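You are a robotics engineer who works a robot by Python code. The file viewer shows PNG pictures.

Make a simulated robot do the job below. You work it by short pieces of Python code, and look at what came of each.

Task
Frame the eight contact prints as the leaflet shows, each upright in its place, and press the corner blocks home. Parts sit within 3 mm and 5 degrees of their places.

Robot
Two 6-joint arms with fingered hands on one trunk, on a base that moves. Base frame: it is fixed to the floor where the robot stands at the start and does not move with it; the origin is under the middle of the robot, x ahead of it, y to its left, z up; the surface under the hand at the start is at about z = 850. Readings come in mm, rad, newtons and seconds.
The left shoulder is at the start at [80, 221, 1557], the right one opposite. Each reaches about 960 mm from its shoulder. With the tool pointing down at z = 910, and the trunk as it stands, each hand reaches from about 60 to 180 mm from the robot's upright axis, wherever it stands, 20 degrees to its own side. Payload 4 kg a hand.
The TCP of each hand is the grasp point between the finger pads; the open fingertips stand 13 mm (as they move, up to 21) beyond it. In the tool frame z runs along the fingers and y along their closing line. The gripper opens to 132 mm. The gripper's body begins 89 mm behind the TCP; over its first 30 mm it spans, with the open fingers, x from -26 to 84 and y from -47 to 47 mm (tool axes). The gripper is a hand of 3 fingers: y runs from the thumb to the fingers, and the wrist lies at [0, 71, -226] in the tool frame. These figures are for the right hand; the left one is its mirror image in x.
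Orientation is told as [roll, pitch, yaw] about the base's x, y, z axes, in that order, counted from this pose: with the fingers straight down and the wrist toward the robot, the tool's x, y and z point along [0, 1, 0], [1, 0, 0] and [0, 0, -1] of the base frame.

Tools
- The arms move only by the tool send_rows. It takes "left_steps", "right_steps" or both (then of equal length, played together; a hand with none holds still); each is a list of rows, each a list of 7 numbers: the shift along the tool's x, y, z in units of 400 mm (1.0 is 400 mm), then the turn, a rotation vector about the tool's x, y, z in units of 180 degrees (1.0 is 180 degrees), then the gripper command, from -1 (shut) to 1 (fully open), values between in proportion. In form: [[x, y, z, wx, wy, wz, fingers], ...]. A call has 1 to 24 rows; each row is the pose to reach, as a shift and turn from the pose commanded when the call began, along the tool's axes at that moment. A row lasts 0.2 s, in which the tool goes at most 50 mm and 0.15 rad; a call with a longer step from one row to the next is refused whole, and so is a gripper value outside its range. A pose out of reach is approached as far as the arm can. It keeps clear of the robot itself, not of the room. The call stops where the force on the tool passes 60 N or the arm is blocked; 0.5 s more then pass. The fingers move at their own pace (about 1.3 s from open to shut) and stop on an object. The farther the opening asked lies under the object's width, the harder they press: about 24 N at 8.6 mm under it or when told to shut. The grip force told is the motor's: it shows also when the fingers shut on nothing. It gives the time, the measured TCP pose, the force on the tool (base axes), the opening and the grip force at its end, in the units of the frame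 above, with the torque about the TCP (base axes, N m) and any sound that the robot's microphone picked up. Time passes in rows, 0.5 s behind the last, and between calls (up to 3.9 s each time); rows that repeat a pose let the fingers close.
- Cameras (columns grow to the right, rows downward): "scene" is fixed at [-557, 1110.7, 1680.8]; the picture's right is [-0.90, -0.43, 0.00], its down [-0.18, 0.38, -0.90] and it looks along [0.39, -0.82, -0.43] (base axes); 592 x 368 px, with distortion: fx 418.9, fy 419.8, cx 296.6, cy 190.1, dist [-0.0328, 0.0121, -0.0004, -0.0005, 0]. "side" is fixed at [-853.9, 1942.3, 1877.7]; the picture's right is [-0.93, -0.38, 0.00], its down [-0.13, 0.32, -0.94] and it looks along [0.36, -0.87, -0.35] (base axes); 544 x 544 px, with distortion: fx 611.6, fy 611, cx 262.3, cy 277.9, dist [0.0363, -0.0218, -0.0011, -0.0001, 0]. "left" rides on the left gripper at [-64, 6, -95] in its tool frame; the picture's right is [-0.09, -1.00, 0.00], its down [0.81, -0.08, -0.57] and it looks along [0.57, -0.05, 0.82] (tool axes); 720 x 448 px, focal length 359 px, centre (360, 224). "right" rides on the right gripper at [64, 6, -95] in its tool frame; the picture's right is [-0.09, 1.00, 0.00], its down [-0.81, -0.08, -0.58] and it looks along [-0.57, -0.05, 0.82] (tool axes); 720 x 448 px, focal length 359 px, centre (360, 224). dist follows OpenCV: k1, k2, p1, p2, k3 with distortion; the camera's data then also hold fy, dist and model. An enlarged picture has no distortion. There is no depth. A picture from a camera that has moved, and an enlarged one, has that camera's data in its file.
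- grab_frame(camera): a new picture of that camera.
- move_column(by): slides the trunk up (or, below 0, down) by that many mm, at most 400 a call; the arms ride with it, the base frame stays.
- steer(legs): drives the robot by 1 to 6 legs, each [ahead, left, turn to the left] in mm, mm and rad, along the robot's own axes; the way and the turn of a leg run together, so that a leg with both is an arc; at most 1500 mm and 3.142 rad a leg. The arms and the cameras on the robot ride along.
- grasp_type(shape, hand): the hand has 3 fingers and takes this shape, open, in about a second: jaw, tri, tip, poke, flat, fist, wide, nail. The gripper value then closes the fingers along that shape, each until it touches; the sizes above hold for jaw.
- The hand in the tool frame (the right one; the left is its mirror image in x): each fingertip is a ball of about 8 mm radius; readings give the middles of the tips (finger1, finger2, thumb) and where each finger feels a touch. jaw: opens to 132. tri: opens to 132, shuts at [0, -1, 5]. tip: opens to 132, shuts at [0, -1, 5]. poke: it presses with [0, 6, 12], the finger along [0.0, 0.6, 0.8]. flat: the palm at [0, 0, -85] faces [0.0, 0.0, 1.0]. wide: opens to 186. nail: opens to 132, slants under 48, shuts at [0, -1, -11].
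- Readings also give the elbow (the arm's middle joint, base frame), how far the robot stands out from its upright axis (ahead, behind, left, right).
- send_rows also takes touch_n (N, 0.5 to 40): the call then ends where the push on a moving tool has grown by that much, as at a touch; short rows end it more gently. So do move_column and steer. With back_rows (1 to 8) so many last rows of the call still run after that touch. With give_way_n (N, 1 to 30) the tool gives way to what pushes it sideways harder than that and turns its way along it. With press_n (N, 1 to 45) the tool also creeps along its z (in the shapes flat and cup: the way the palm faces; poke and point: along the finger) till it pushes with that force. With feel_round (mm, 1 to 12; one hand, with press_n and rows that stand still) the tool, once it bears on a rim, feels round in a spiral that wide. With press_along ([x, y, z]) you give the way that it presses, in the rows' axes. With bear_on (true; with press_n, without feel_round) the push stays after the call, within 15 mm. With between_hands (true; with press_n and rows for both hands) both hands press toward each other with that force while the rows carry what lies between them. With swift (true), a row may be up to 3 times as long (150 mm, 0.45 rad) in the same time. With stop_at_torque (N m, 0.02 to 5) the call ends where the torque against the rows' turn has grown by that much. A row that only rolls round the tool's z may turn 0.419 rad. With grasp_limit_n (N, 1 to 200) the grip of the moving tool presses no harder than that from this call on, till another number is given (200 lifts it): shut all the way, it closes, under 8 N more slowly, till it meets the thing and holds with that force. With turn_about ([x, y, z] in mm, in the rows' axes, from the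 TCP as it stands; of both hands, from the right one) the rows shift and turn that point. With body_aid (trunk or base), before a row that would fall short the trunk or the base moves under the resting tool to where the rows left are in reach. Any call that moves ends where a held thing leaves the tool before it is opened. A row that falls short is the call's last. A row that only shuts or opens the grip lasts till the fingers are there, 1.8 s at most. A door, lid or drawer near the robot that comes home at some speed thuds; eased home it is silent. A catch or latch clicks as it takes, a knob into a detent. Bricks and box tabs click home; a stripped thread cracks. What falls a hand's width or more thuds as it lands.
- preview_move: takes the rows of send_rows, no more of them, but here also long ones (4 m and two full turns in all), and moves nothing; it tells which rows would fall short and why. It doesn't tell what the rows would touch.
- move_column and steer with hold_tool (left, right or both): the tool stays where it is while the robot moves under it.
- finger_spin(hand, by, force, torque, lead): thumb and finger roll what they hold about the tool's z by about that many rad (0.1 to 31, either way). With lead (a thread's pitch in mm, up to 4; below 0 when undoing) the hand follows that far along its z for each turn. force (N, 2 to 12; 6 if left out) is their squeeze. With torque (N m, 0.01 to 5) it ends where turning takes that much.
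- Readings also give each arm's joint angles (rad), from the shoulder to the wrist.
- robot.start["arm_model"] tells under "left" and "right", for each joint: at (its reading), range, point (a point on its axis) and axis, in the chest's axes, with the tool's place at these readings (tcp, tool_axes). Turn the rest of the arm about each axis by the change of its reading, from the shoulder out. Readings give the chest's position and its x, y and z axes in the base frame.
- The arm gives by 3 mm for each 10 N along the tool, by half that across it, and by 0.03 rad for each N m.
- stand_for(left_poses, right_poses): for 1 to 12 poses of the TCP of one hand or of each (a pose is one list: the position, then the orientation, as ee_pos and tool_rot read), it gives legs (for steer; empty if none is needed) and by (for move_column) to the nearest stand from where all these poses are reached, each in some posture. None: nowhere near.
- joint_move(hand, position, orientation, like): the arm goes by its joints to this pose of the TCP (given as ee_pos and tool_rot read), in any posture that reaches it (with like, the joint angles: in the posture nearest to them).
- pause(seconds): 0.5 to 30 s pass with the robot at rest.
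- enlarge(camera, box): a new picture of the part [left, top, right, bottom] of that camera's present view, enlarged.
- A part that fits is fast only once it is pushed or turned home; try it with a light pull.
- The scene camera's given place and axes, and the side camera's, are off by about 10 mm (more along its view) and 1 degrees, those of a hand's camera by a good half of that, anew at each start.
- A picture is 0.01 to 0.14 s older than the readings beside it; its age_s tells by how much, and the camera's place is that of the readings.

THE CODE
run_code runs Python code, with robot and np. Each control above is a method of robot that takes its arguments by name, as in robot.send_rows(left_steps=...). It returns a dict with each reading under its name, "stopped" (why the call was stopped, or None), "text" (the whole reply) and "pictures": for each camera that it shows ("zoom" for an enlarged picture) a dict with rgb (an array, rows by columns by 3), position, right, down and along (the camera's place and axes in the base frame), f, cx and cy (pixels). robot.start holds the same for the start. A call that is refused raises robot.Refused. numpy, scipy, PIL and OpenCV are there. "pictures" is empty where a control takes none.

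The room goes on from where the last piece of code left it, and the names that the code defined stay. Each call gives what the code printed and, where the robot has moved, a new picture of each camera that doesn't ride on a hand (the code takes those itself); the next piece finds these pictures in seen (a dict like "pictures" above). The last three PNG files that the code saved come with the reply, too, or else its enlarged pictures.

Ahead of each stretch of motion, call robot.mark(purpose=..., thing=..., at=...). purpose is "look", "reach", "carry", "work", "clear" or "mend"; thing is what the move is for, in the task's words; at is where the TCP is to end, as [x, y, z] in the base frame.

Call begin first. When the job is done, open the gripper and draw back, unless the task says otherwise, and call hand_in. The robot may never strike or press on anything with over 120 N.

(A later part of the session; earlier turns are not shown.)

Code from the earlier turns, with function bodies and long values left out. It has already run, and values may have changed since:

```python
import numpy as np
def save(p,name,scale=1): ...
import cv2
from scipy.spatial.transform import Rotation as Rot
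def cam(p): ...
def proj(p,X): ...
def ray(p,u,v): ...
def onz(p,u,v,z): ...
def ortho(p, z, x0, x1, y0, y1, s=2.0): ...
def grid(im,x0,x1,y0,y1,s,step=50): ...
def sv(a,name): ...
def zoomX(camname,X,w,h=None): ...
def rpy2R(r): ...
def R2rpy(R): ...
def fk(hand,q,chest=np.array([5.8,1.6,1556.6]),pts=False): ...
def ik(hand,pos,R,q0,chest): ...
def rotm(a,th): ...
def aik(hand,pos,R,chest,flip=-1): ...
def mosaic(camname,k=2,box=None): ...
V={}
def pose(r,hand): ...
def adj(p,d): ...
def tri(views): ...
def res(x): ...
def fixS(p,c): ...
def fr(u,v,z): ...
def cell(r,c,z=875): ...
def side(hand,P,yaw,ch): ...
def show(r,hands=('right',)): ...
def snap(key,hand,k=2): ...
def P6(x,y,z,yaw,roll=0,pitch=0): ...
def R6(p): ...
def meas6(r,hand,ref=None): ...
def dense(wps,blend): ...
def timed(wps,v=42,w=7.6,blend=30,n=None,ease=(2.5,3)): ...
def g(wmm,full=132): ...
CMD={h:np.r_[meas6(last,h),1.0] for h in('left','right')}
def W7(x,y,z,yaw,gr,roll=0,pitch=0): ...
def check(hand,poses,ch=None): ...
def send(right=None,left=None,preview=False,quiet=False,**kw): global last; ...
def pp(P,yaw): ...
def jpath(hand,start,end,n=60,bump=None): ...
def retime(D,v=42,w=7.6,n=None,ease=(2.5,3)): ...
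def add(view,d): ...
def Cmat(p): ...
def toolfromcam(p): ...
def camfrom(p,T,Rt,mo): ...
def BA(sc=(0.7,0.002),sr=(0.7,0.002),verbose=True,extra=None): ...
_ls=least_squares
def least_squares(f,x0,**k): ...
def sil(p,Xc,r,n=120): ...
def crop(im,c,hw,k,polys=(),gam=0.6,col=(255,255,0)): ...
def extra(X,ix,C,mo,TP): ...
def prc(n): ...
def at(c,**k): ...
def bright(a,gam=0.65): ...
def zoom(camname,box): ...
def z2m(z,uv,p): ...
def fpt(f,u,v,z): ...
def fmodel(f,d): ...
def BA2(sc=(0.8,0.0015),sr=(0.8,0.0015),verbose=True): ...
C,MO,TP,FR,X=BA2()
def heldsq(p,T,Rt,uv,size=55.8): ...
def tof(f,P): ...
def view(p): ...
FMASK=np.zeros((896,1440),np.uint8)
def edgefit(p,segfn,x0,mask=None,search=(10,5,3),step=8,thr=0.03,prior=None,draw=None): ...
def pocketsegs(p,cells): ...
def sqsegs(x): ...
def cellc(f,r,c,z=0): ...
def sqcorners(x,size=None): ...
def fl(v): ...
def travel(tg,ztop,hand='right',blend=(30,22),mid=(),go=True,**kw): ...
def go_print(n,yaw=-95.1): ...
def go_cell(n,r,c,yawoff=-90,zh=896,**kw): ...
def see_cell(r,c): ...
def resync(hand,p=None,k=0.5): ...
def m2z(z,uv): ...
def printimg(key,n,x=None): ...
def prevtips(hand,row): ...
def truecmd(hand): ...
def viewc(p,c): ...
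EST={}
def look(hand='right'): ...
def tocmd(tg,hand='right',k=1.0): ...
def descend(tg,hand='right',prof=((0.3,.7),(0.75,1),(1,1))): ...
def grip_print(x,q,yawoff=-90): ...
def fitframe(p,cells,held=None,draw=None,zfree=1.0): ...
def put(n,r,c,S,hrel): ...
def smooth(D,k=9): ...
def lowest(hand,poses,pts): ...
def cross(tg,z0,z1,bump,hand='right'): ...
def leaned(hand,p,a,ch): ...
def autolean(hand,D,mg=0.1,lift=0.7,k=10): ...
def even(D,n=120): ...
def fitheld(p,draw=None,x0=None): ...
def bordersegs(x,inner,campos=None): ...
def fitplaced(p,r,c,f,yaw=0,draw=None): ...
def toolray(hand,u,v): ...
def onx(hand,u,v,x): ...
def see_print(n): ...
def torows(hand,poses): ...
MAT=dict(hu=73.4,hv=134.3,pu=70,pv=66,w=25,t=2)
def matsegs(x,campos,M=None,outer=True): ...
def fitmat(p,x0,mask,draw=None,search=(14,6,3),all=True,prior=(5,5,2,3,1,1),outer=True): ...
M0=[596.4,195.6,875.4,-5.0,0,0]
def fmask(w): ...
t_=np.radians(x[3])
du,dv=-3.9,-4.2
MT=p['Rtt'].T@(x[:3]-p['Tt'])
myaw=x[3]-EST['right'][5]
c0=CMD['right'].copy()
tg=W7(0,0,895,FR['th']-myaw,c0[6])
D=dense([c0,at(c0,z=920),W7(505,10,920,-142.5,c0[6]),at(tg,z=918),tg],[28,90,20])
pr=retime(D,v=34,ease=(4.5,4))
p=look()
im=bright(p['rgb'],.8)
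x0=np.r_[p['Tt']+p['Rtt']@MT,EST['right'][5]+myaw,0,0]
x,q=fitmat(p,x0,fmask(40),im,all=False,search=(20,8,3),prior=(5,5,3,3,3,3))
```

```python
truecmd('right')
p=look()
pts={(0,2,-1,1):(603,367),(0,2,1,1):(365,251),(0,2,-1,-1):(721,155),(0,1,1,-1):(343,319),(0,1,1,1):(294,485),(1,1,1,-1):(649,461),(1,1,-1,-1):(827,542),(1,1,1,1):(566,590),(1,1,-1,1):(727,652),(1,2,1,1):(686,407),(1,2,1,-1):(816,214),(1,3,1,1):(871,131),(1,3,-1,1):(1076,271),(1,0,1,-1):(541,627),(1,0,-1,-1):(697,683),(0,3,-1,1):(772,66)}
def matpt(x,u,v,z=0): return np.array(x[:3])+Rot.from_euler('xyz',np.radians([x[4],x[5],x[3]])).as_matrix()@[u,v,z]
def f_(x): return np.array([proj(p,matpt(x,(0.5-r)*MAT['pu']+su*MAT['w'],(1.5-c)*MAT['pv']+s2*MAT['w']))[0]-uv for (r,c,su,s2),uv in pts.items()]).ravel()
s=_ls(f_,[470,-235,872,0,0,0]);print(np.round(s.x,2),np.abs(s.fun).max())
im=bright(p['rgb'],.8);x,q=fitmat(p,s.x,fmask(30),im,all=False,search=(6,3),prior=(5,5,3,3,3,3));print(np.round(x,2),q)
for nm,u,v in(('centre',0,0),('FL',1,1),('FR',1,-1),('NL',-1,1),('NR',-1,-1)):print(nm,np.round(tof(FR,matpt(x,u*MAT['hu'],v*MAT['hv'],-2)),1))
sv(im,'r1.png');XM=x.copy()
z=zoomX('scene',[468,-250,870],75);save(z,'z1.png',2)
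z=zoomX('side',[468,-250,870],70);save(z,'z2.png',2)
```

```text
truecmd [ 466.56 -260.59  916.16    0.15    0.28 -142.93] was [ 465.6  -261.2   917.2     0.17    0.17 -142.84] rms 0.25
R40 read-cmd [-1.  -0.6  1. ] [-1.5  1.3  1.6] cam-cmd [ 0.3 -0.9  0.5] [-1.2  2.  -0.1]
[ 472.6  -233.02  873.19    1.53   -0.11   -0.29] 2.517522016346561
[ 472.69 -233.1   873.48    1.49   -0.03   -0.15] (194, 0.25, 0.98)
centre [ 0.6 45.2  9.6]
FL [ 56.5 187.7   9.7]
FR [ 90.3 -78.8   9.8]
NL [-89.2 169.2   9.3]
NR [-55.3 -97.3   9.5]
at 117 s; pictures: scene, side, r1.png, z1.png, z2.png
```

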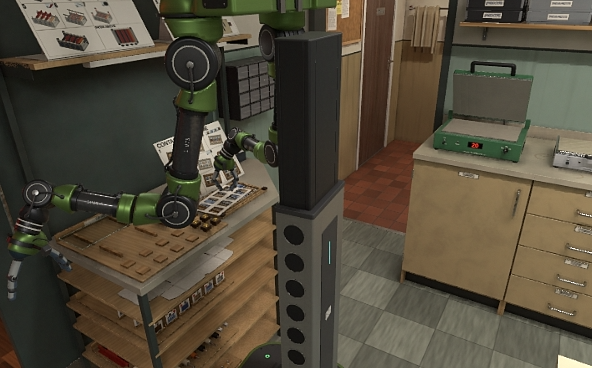

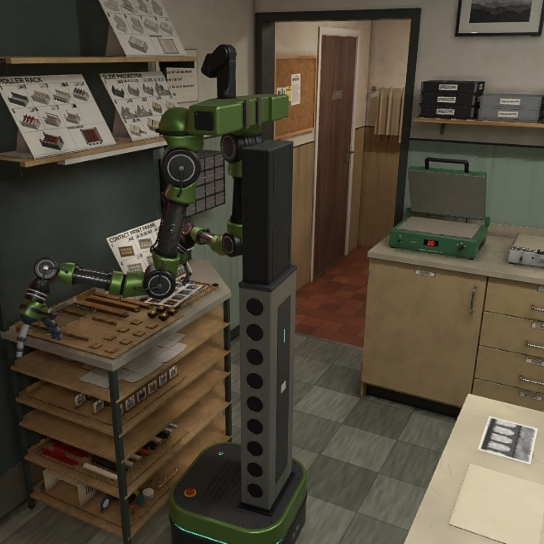

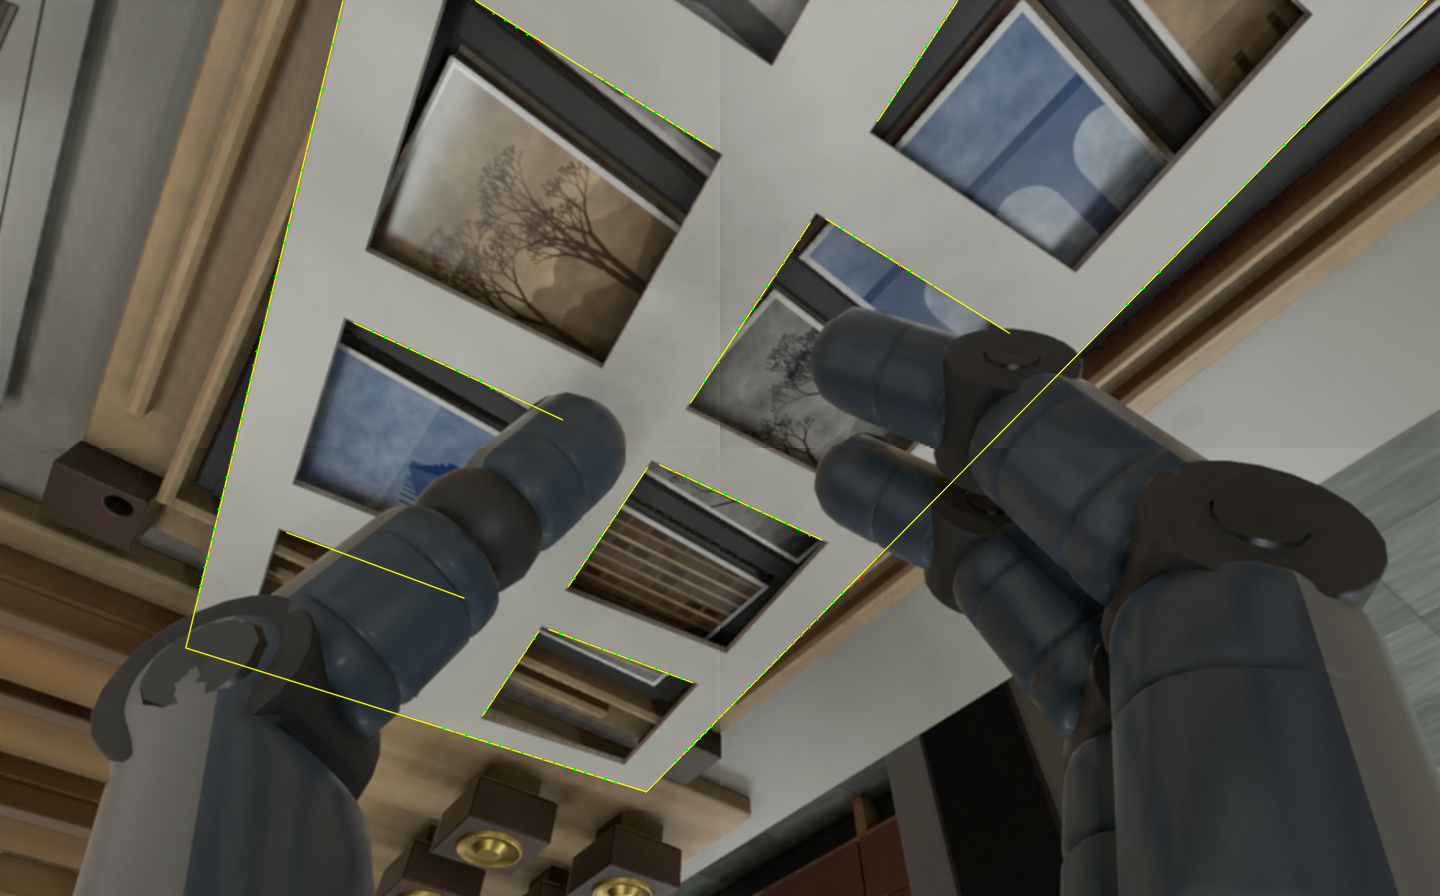

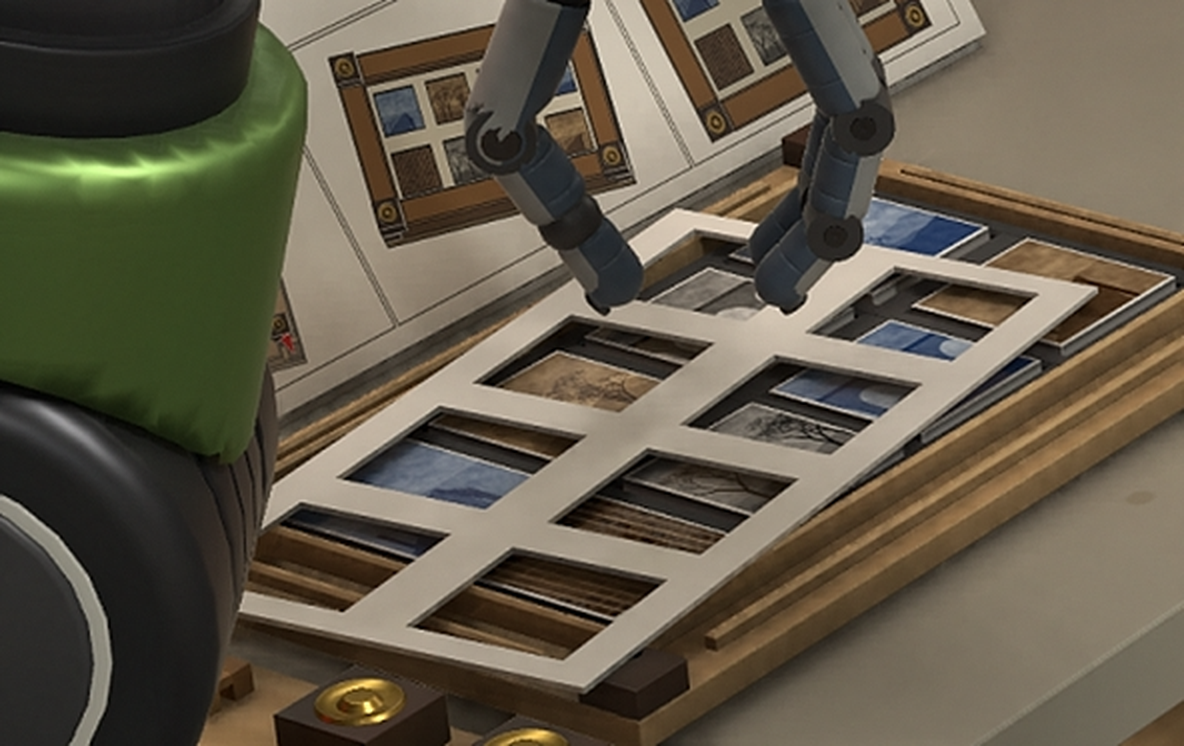

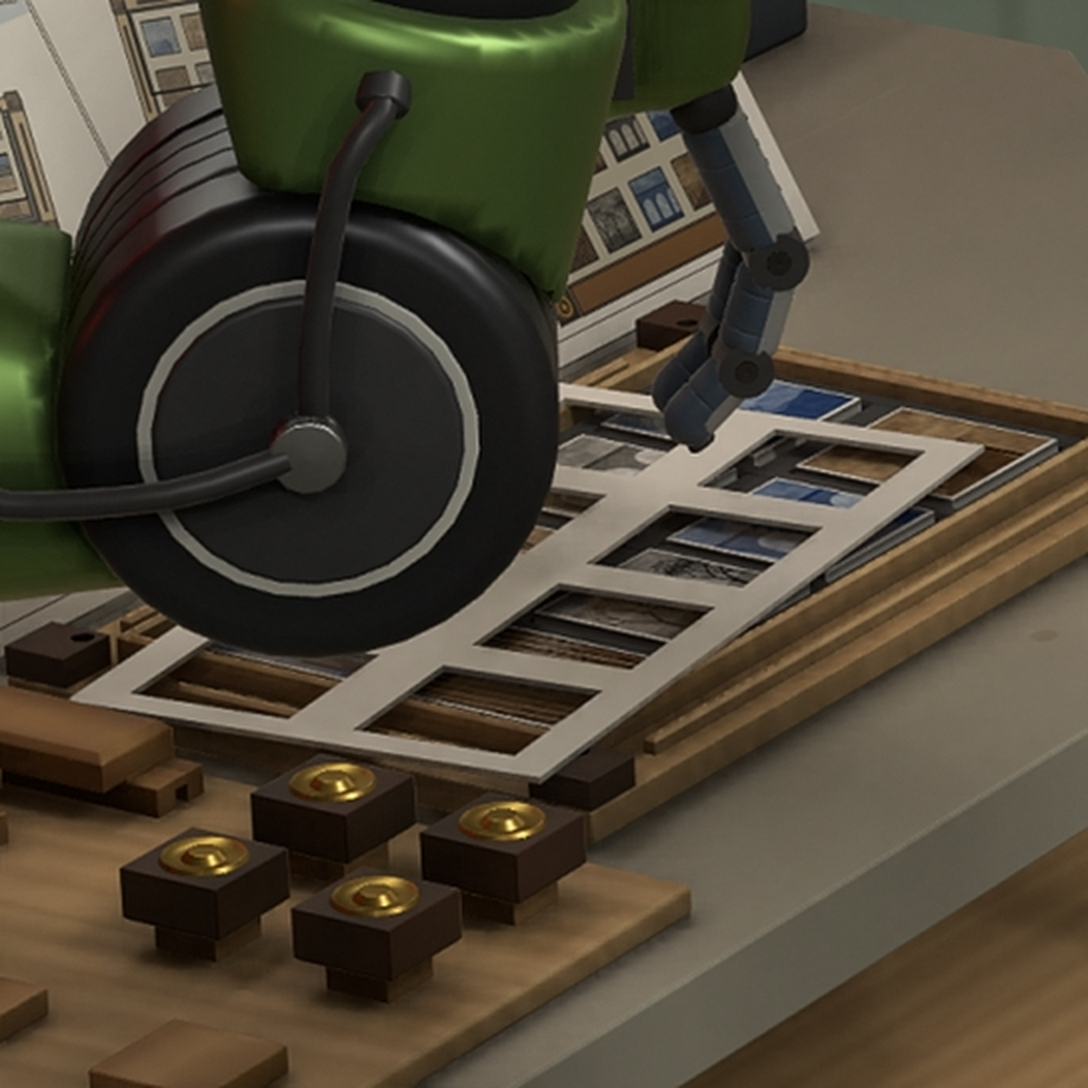

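```python
def matgrip(cx,cy,yaw,z,G):
    t=W7(0,0,z,yaw-137.25,G);t[:2]=(np.array([cx,cy,0])-R6(t)@[-0.13,-5.0,0])[:2];return t
tg=tocmd(matgrip(XM[0],XM[1],XM[3],880.9,g(54)),k=.7);tg[3:5]=0;c0=CMD['right'].copy()
robot.mark(purpose='mend',thing='mat',at=[463.,-281.,881.])
pr=list(retime(dense([c0,at(tg,z=898),tg],10),v=14,ease=(2,2.5)))
pr[0][6]=g(45)
for a in pr[1:]:a[6]=g(54)
print(np.round(pr,1))
send(right=pr+[tg,at(tg,g=g(38))],grasp_limit_n=3)
p=look();im=bright(p['rgb'],.8);x,q=fitmat(p,XM,fmask(42),im,all=False,search=(16,8,3),prior=(5,5,3,3,3,3));print(np.round(x,2),q,np.round(EST['right'],2),'in tool',np.round(p['Rtt'].T@(x[:3]-p['Tt']),2));sv(im,'r1.png')
```

```text
[[ 466.8 -258.1  914.3    0.1    0.3 -142.2   -0.3]
 [ 467.7 -250.8  908.9    0.1    0.2 -140.1   -0.2]
 [ 468.8 -241.2  901.3    0.     0.1 -137.2   -0.2]
 [ 469.4 -236.3  890.2    0.     0.  -135.8   -0.2]
 [ 469.4 -236.2  882.9    0.     0.  -135.8   -0.2]
 [ 469.4 -236.2  880.4    0.     0.  -135.8   -0.2]]
right meas-cmd [-0.61 -0.28  0.68  0.11 -0.29 -0.29]
t 120.1 stopped None chest [10.4, 102.4, 1556.5] base [4.5, 98.2, 0.002]
  right [468.8, -236.5, 881.1] [   0.11   -0.29 -136.08] F [-1.1, -1.9, 3.8] M [-0.01, 0.07, -0.03] w 38.7 gf 2.8
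   tips [[11.9, 26.9, 5.6], [-12.1, 26.8, 4.6], [0.1, -26.4, 3.4]] q [0.468, -0.014, 0.0, 1.48, 0.684, -1.274, 1.763]
  * left_mean force [0.03, -0.06, -0.25]
  * right_mean force [-0.42, -0.45, 4.01]
  * right_touch [[14.6, 23.1, 7.7], [-13.2, 25.9, 12.0], [-0.4, -23.1, 7.6]]
  * right joints allow a turn about the tool's z of [0.873, -1.396]
R41 read-cmd [-0.6 -0.3  0.7] [-4.9  2.2 -5.1] cam-cmd [-0.4 -0.3  0.7] [-2.8  1.8 -7.2]
[ 472.81 -232.72  873.11    1.18   -0.03    0.01] (186, 0.3, 0.98) [ 468.93 -236.48  881.04    0.07   -0.21 -136.1    -0.42] in tool [-0.03 -5.43  7.91]
at 120 s; pictures: scene, side, r1.png
```

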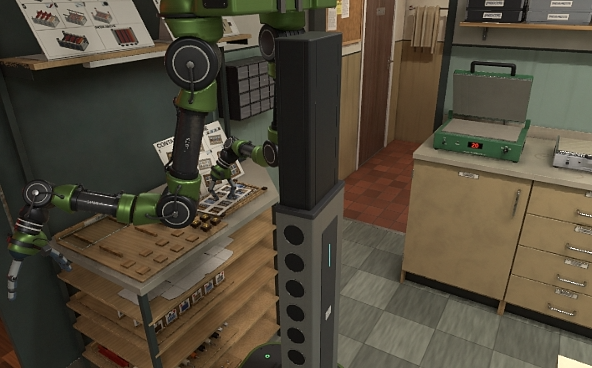

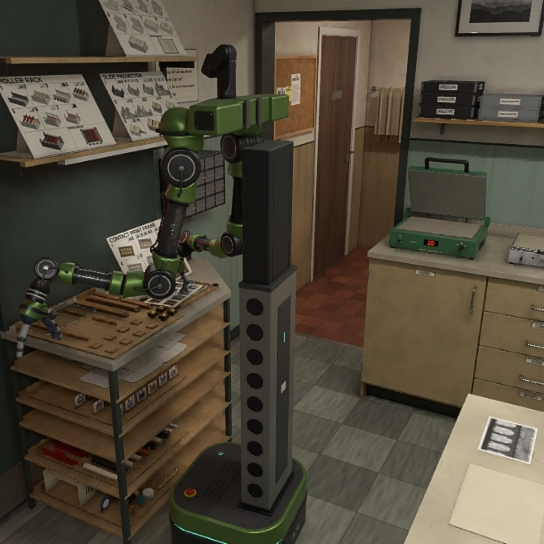

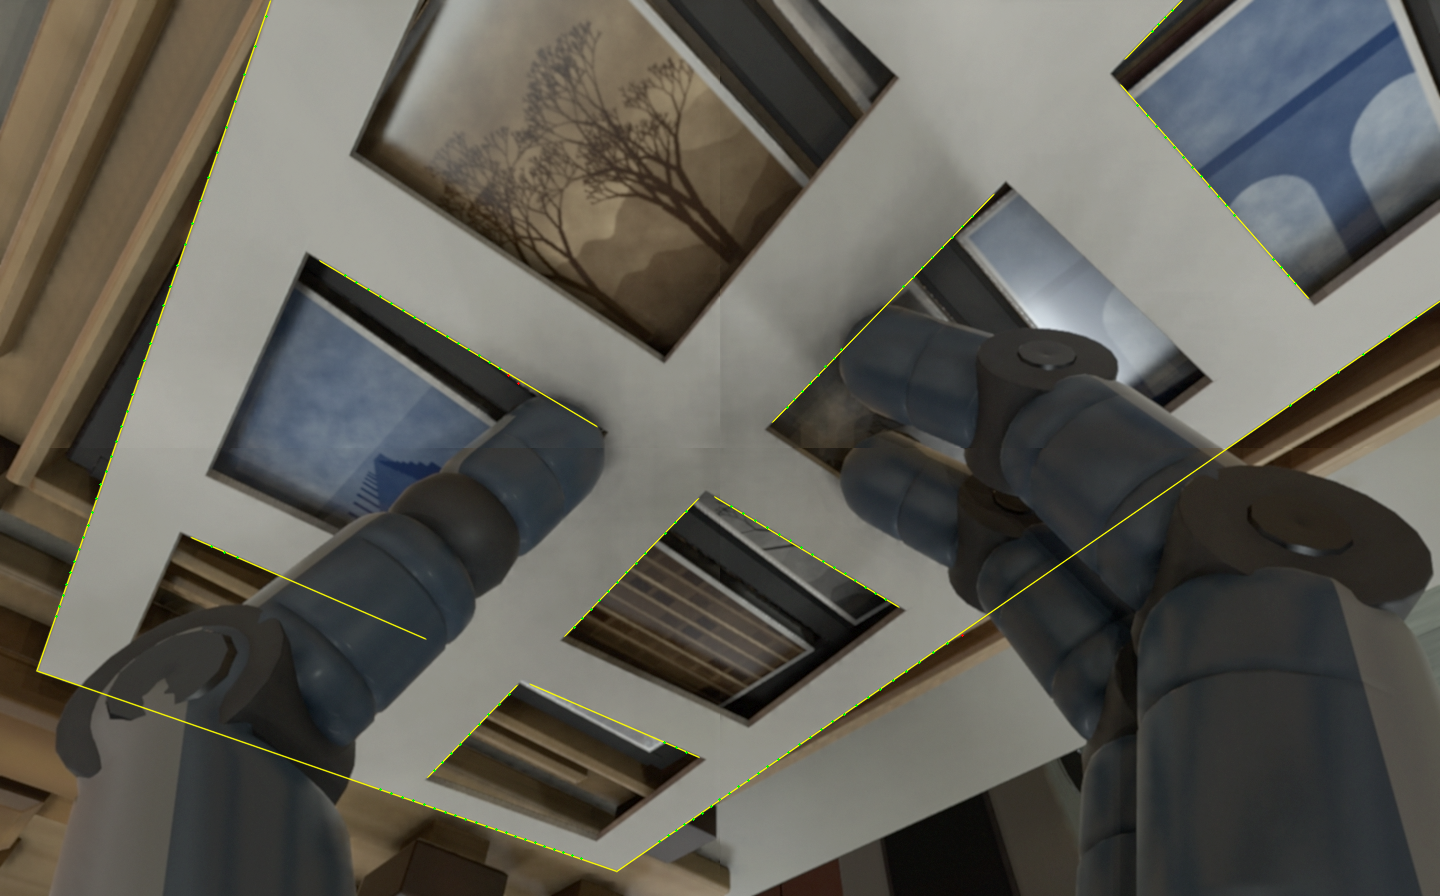

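```python
c0=CMD['right'].copy();up=at(c0,z=c0[2]+2.0)
send(right=[up,up,up])
```

```text
right meas-cmd [-1.31 -0.38 -0.82  0.11 -0.17 -0.29]
t 121.9 stopped None chest [10.8, 102.4, 1556.5] base [4.5, 98.2, 0.002]
  right [468.1, -236.6, 881.6] [   0.11   -0.17 -136.08] F [-1.5, -0.6, 0.4] M [0.0, 0.0, 0.0] w 37.9 gf 0.5
   tips [[11.8, 28.3, 5.1], [-12.1, 26.8, 4.6], [0.6, -27.9, 3.3]] q [0.468, -0.014, 0.0, 1.482, 0.686, -1.276, 1.763]
  * left_mean force [-0.05, 0.11, -0.14]
  * right_mean force [-0.29, -0.23, 0.63]
  * right_touch [[16.1, 23.1, 9.1], [-16.1, 23.1, 9.2], [0.6, -23.1, 9.2]]
  * right joints allow a turn about the tool's z of [0.873, -1.396]
at 122 s; pictures: scene, side
```

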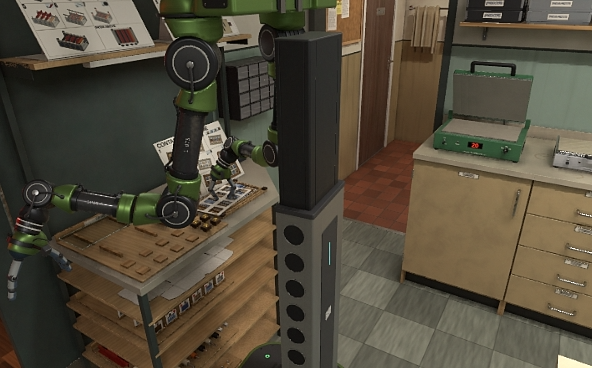

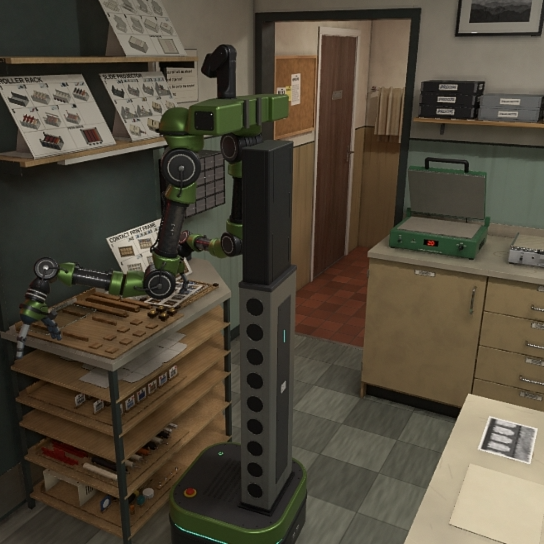

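```python
c0=CMD['right'].copy();xm=x.copy()
def matmove(c0,xm,cx,cy,yaw,dz=0):
    d=np.radians(yaw-xm[3]);R=np.array([[np.cos(d),-np.sin(d)],[np.sin(d),np.cos(d)]]);e=EST['right']
    q=np.array([cx,cy])+R@(e[:2]-xm[:2])+(c0[:2]-e[:2]);return at(c0,x=q[0],y=q[1],yaw=c0[5]+yaw-xm[3],z=c0[2]+dz)
a=matmove(c0,xm,FR['x']+.5,FR['y']+4,FR['th']+6,.4);b=matmove(c0,xm,FR['x'],FR['y'],FR['th']+2.8,.4)
pr=retime(dense([c0,a,b],2),v=5,w=1.0,ease=(2,2));print(len(pr))
r=send(right=pr,touch_n=4)
p=look();im=bright(p['rgb'],.8);x0=np.r_[p['Tt']+p['Rtt']@[0,-5.4,9],EST['right'][5]+137.25,0,0]
x,q=fitmat(p,x0,fmask(40),im,all=False,search=(20,8,3),prior=(5,5,3,3,3,3));print(np.round(x,2),q,np.round(EST['right'],2),'in frame',np.round(tof(FR,x[:3]),2),x[3]-FR['th']);sv(im,'r1.png')
```

```text
14
right meas-cmd [0.36 1.31 0.28 0.   0.06 0.12]
t 124.9 stopped None chest [10.7, 102.6, 1556.5] base [4.5, 98.2, 0.002]
  right [464.3, -279.9, 883.1] [   0.      0.06 -139.8 ] F [0.4, 0.9, 2.8] M [0.06, -0.05, 0.04] w 36.0 gf 0.0
   tips [[11.9, 26.1, 4.6], [-11.7, 25.8, 4.2], [-0.2, -27.6, 4.2]] q [0.574, 0.023, 0.0, 1.445, 0.695, -1.304, 1.731]
  * right_touch [None, [-15.5, 22.9, 10.0], [3.2, -24.5, 10.0]]
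  * right joints allow a turn about the tool's z of [0.873, -1.396]
R42 read-cmd [0.4 1.3 0.3] [ 0.6 -0.8  2. ] cam-cmd [-0.   1.   1.6] [ 5.7  2.  -0.3]
[ 469.02 -275.62  873.58   -0.44   -0.02   -0.03] (184, 0.26, 0.98) [ 464.09 -280.17  883.65   -0.15    0.08 -139.87   -0.42] in frame [ 1.17  2.51 11.68] 5.306164011972382
at 125 s; pictures: scene, side, r1.png
```

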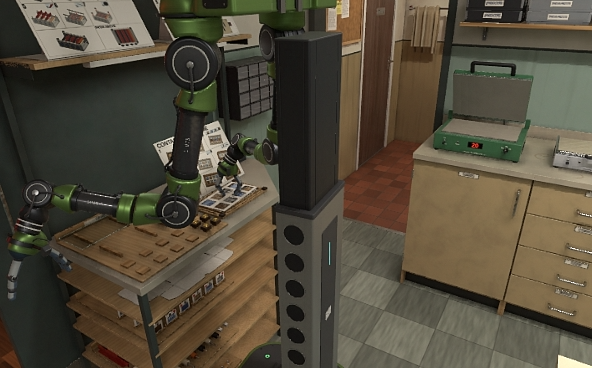

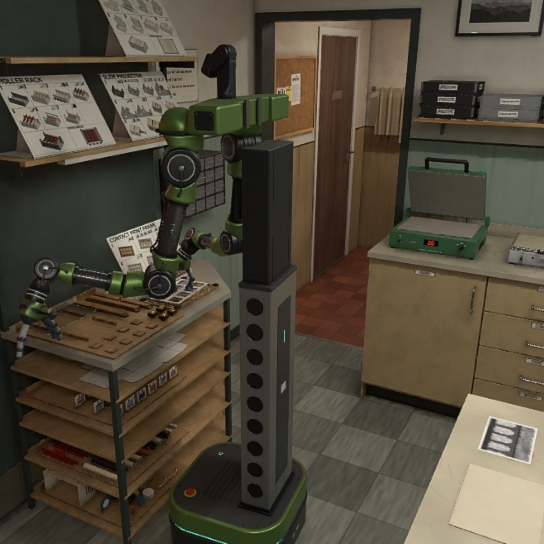

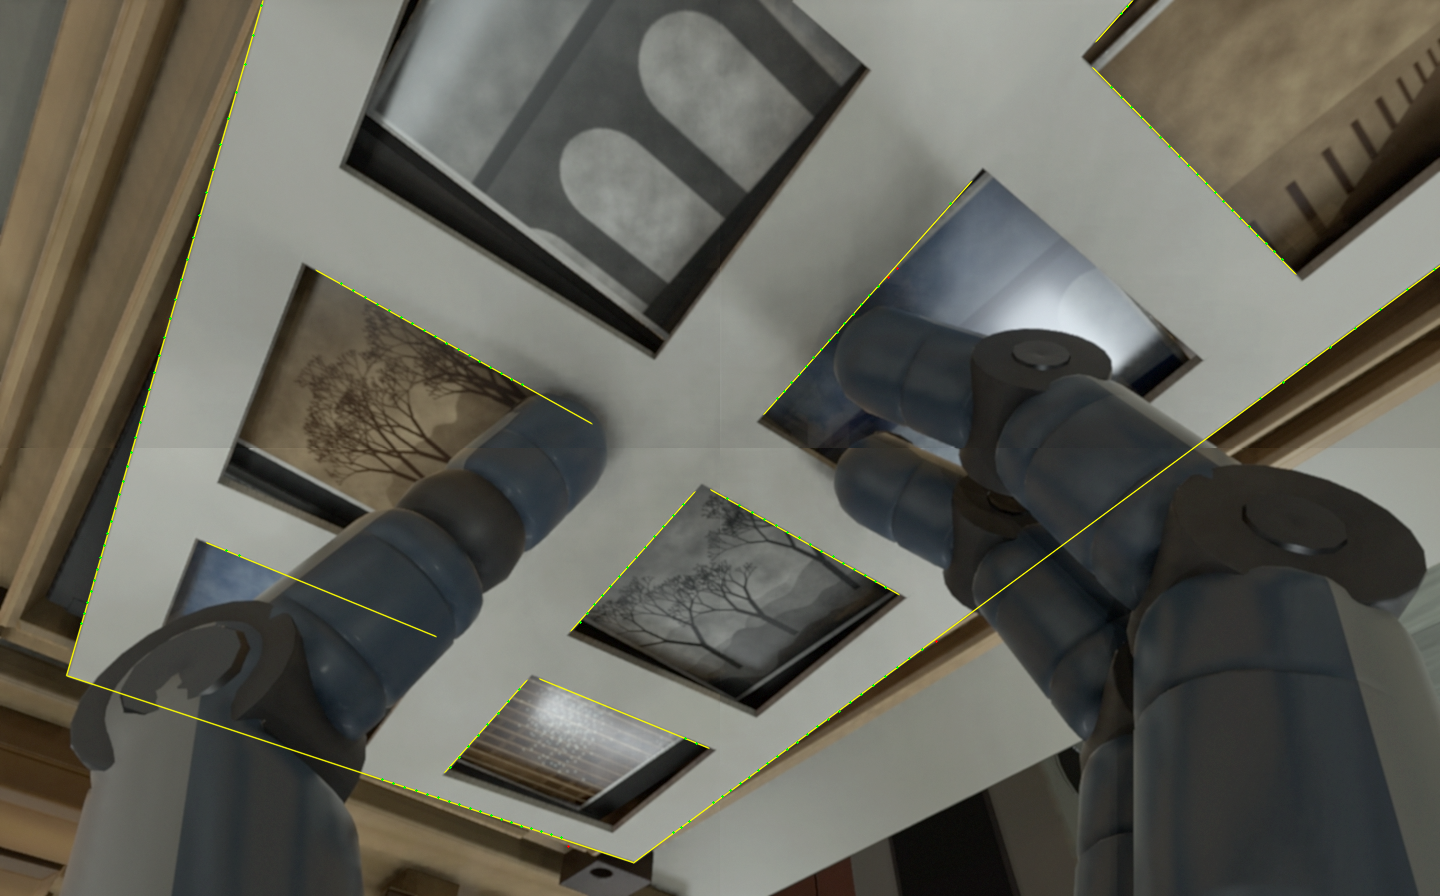

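```python
def framelines(f):
    L=[]
    for (hu,hv,z) in((78.2,139.2,0),(78.2,139.2,8.3),(75.2,136.2,8.3),(100.2,161.3,0)):
        L.append([fpt(f,a*hu,b*hv,z) for a,b in((1,1),(1,-1),(-1,-1),(-1,1),(1,1))])
    for su in(1,-1):
        for s2 in(1,-1):
            L.append([fpt(f,su*f['hu']+3.6*np.cos(t),s2*f['hv']+3.6*np.sin(t),f['hp']) for t in np.linspace(0,2*np.pi,17)])
            L.append([fmodel(f,('post',su,s2,a,b,1)) for a,b in((0,0),(0,1),(1,1),(1,0),(0,0))])
    return L
def drawl(im,p,L,col=(0,255,255)):
    for l in L:
        l=np.array(l);P=np.vstack([np.linspace(a,b,12) for a,b in zip(l[:-1],l[1:])]);ok=(P-p['position'])@p['along']>15;uv=np.clip(proj(p,P),-1e4,1e4)
        for i in range(len(P)-1):
            if ok[i] and ok[i+1]:cv2.line(im,tuple(np.round(uv[i]*16).astype(int).tolist()),tuple(np.round(uv[i+1]*16).astype(int).tolist()),col,1,cv2.LINE_AA,4)
    return im
sv(drawl(bright(p['rgb'],.7),p,framelines(FR)),'r1.png')
p7=view(V['R7']);sv(drawl(bright(p7['rgb'],.7),p7,framelines(FR)),'r2.png')
```

```text
at 125 s; pictures: r1.png, r2.png
```

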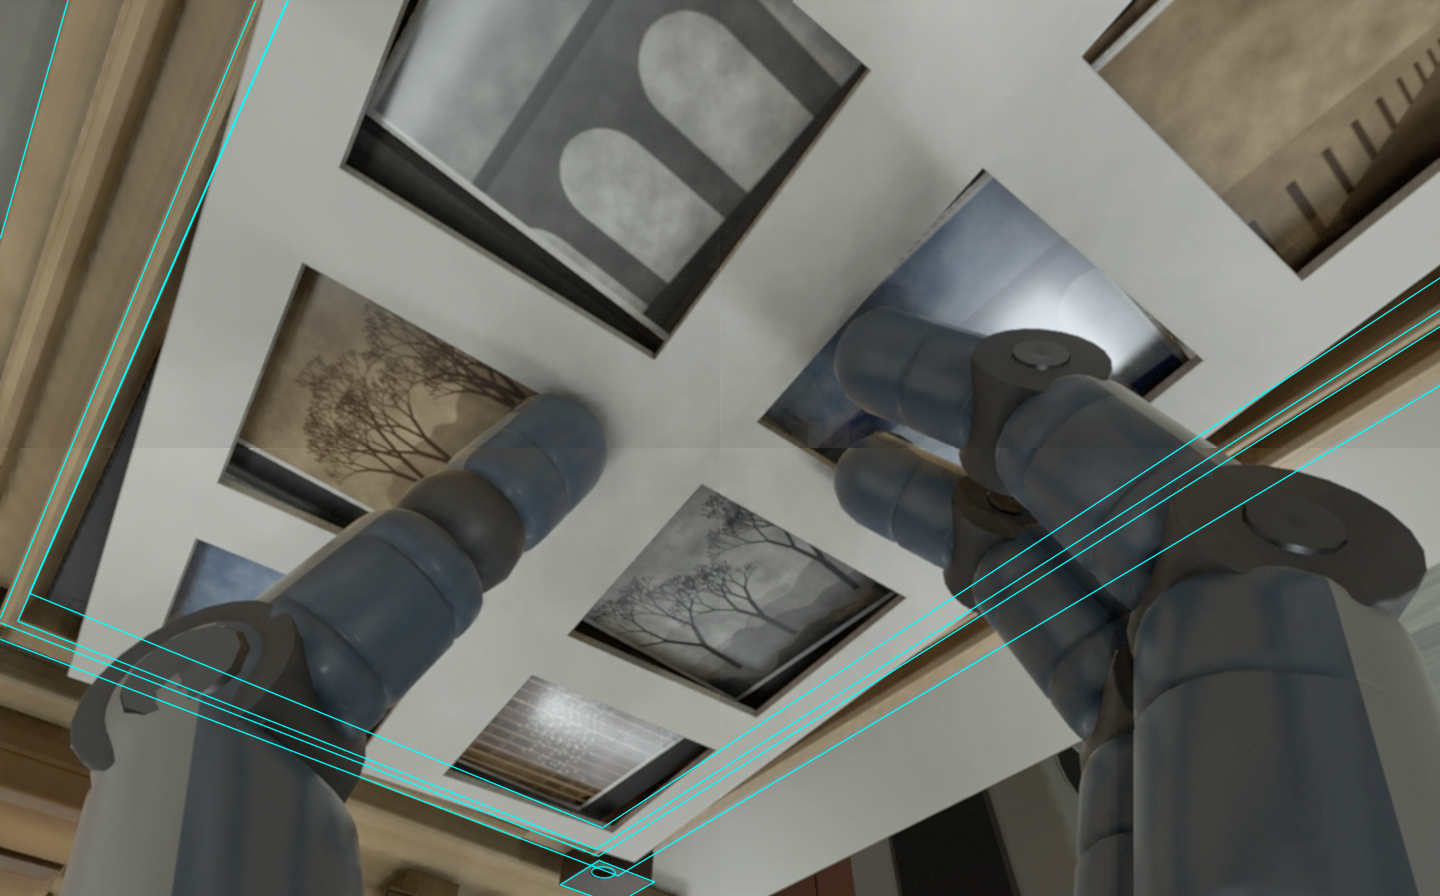

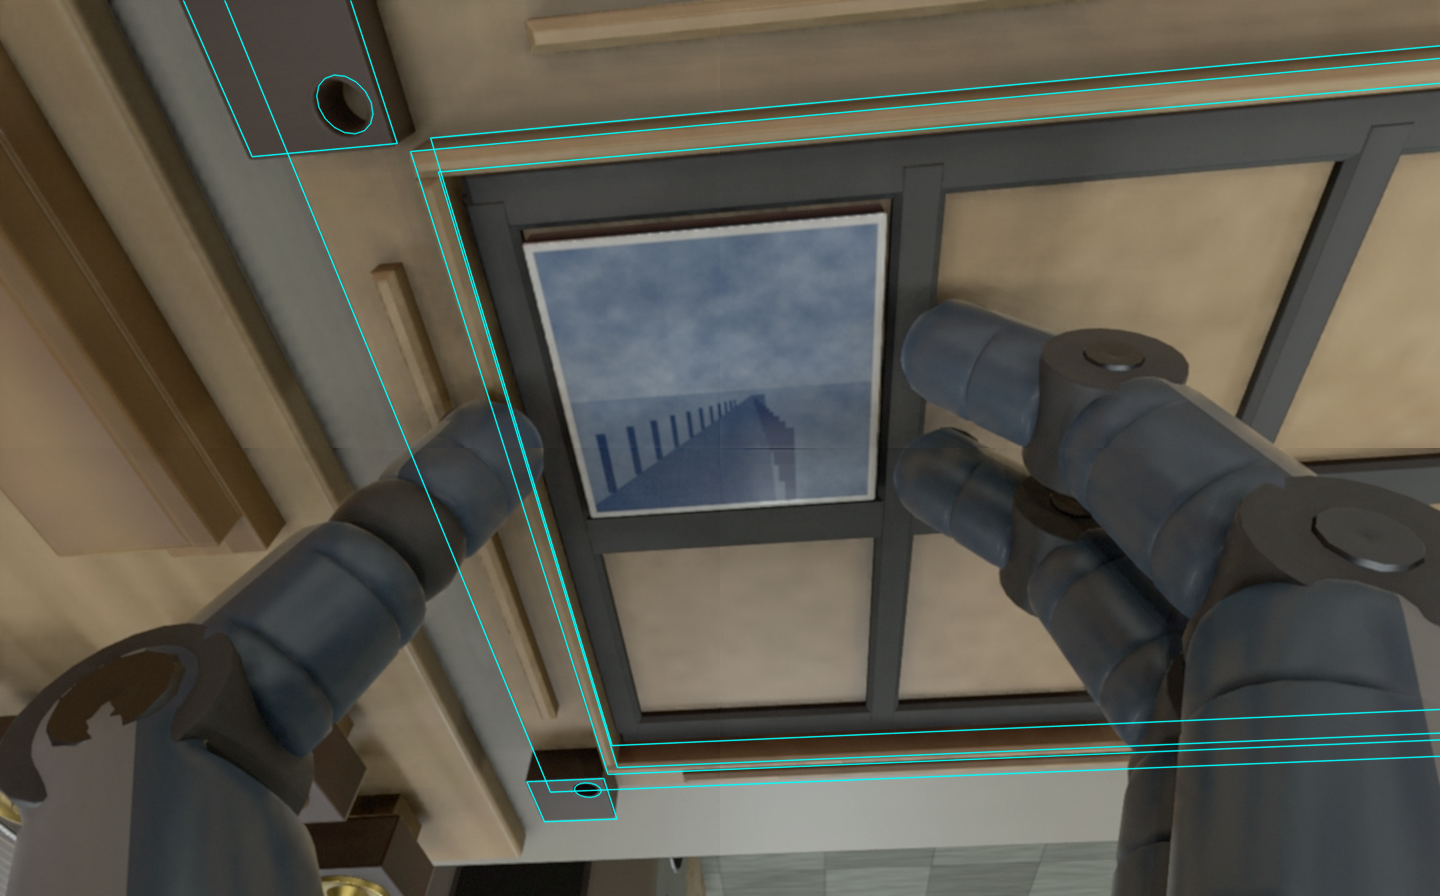

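```python
c0=CMD['right'].copy();xm=x.copy()
b=matmove(c0,xm,FR['x'],FR['y'],FR['th']+0.3,-1.0)
pr=retime(dense([c0,b],2),v=1.0,w=.9,ease=(1,1.5));print(len(pr))
r=send(right=pr,touch_n=6)
p=look();im=bright(p['rgb'],.8);x0=np.r_[FR['x'],FR['y'],872,FR['th']+1.5,0,0]
x,q=fitmat(p,x0,fmask(40),im,all=False,search=(28,12,5,3),prior=(5,5,5,3,3,3));print(np.round(x,2),q,np.round(EST['right'],2),'in frame',np.round(tof(FR,x[:3]),2),x[3]-FR['th']);sv(drawl(im,p,framelines(FR)[2:3]),'r1.png')
```

```text
7
right meas-cmd [ 0.16 -0.76  2.28  0.06  0.06  0.08]
t 126.8 stopped None chest [10.6, 102.7, 1556.5] base [4.5, 98.2, 0.002]
  right [462.3, -283.9, 884.1] [   0.06    0.06 -144.84] F [-0.9, 0.4, 4.0] M [0.04, -0.04, 0.08] w 37.1 gf 0.1
   tips [[11.9, 26.1, 4.6], [-11.9, 27.0, 5.0], [-0.2, -27.6, 4.2]] q [0.578, 0.005, 0.0, 1.464, 0.682, -1.25, 1.799]
  * right_touch [None, [-14.5, 23.9, 11.1], [3.8, -25.4, 10.8]]
  * right joints allow a turn about the tool's z of [0.873, -1.571]
R43 read-cmd [ 0.2 -0.8  2.3] [-0.2 -1.4  1.4] cam-cmd [0.4 0.4 2.2] [ 1.8  0.7 -1.1]
[ 468.05 -278.72  873.49   -2.38    0.07    0.04] (216, 0.3, 0.99) [ 462.39 -283.31  883.84   -0.02    0.04 -144.92   -0.42] in frame [ 0.52 -0.67 11.59] 3.366525757034385
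at 127 s; pictures: scene, side, r1.png
```

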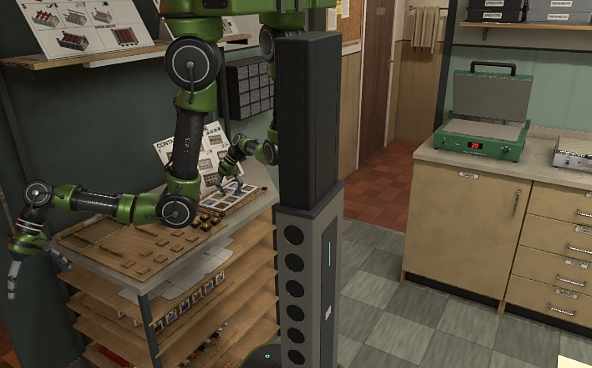

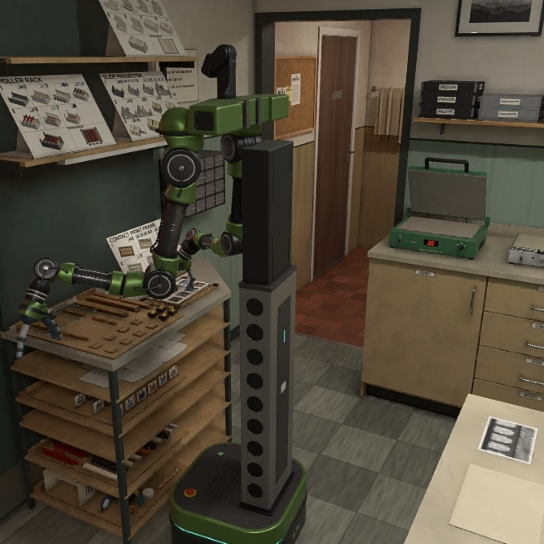

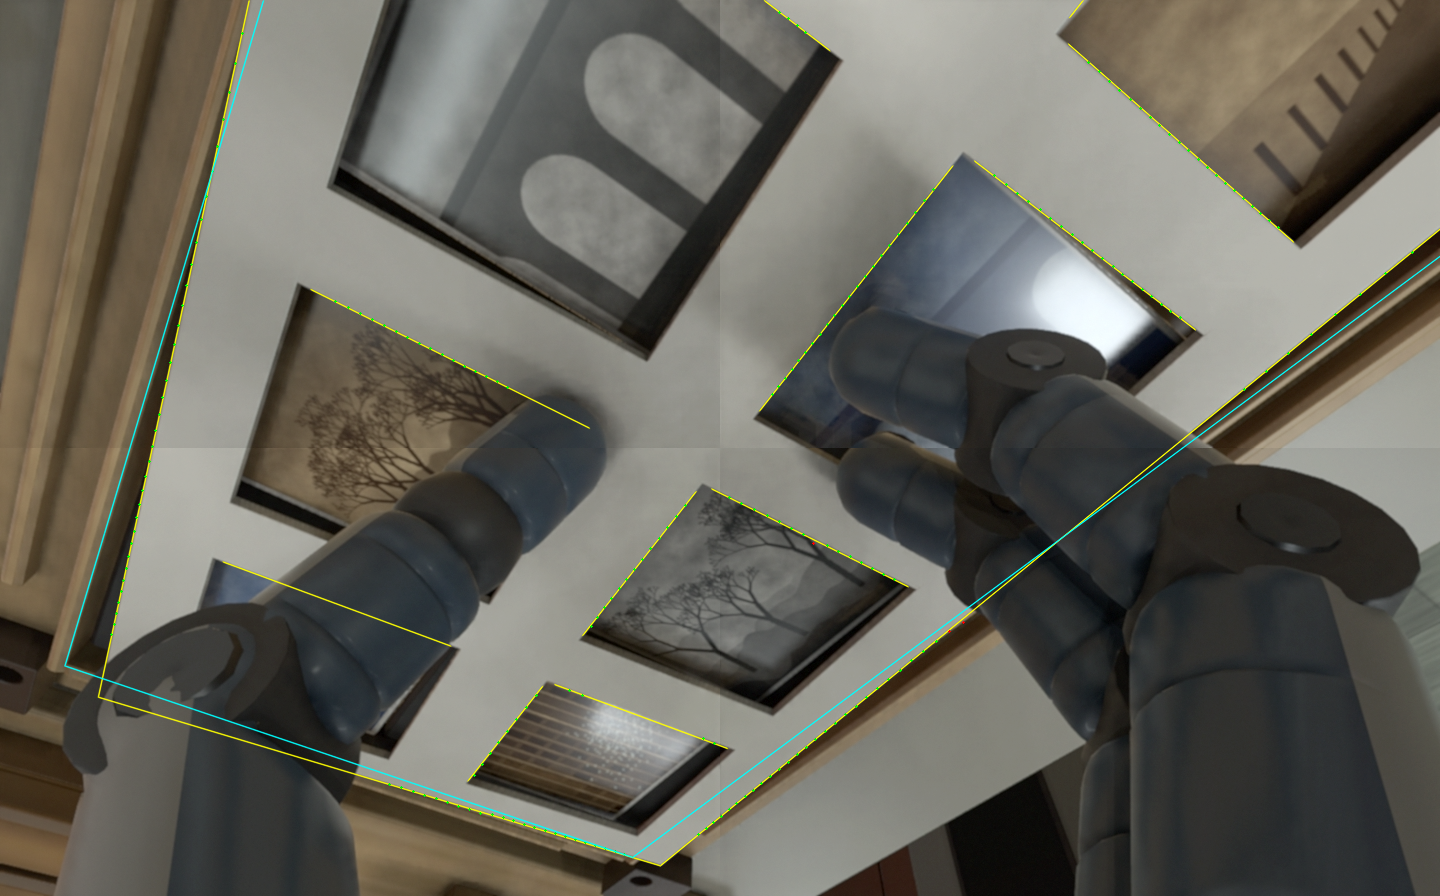

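```python
c0=CMD['right'].copy();xm=x.copy()
def inmat(cx,cy,yaw,u,v,psi,z,G):
    t=np.radians(yaw);return W7(cx+u*np.cos(t)-v*np.sin(t),cy+u*np.sin(t)+v*np.cos(t),z,yaw+psi,G)
G=g(78)
a=inmat(xm[0],xm[1],xm[3],0,-5.3,-151.3,881.9,G);b=inmat(FR['x'],FR['y'],FR['th']-0.4,0,-5.3,-153.8,881.9,G)
up=at(c0,z=885.5)
pr=[up,at(up,g=G),at((up+a)/2,z=884,g=G),a]+list(retime(dense([a,b],2),v=1.0,w=1.0,ease=(1,1.5)))
print(np.round(pr,1))
r=send(right=pr,touch_n=6)
p=look();im=bright(p['rgb'],.8);x0=np.r_[FR['x'],FR['y'],869,FR['th'],0,0]
x,q=fitmat(p,x0,fmask(78)|FMASK,im,all=False,search=(28,12,5,3),prior=(5,5,5,3,3,3));print(np.round(x,2),q,np.round(EST['right'],2),'in frame',np.round(tof(FR,x[:3]),2),x[3]-FR['th']);sv(drawl(im,p,framelines(FR)[2:3]),'r1.png')
```

```text
[[ 462.1 -283.1  885.5    0.     0.  -144.9   -0.4]
 [ 462.1 -283.1  885.5    0.     0.  -144.9    0.2]
 [ 465.  -283.6  884.     0.     0.  -149.3    0.2]
 [ 467.8 -284.   881.9    0.     0.  -153.7    0.2]
 [ 467.8 -284.   881.9    0.     0.  -154.1    0.2]
 [ 467.7 -283.8  881.9    0.     0.  -155.1    0.2]
 [ 467.5 -283.7  881.9    0.     0.  -156.     0.2]
 [ 467.4 -283.6  881.9    0.     0.  -156.9    0.2]
 [ 467.3 -283.5  881.9    0.     0.  -157.8    0.2]
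 [ 467.2 -283.4  881.9    0.     0.  -158.7    0.2]
 [ 467.1 -283.3  881.9    0.     0.  -159.6    0.2]
 [ 467.  -283.3  881.9    0.     0.  -160.     0.2]]
right meas-cmd [-1.13  1.07 -0.1   0.11 -0.29  0.04]
t 130.2 stopped None chest [10.0, 102.7, 1556.2] base [4.5, 98.2, 0.002]
  right [465.9, -282.2, 881.8] [   0.11   -0.29 -159.91] F [-0.5, -1.2, -0.4] M [-0.01, 0.01, -0.02] w 77.0 gf 0.1
   tips [[11.3, 46.4, 4.0], [-12.3, 47.1, 5.3], [0.3, -48.0, 3.9]] q [0.543, -0.028, 0.0, 1.497, 0.606, -1.072, 2.059]
  * right joints allow a turn about the tool's z of [0.524, -1.745]
R44 read-cmd [-1.1  1.1 -0.1] [-3.6  4.   0.7] cam-cmd [-0.2  0.5  0.7] [-0.9  3.7 -1.3]
[ 466.56 -277.86  869.18   -5.87   -0.01    0.05] (198, 0.25, 0.99) [ 466.43 -282.57  882.17    0.04   -0.23 -159.97    0.18] in frame [-1.05  0.04  7.28] -0.12350092987825168
at 130 s; pictures: scene, side, r1.png
```

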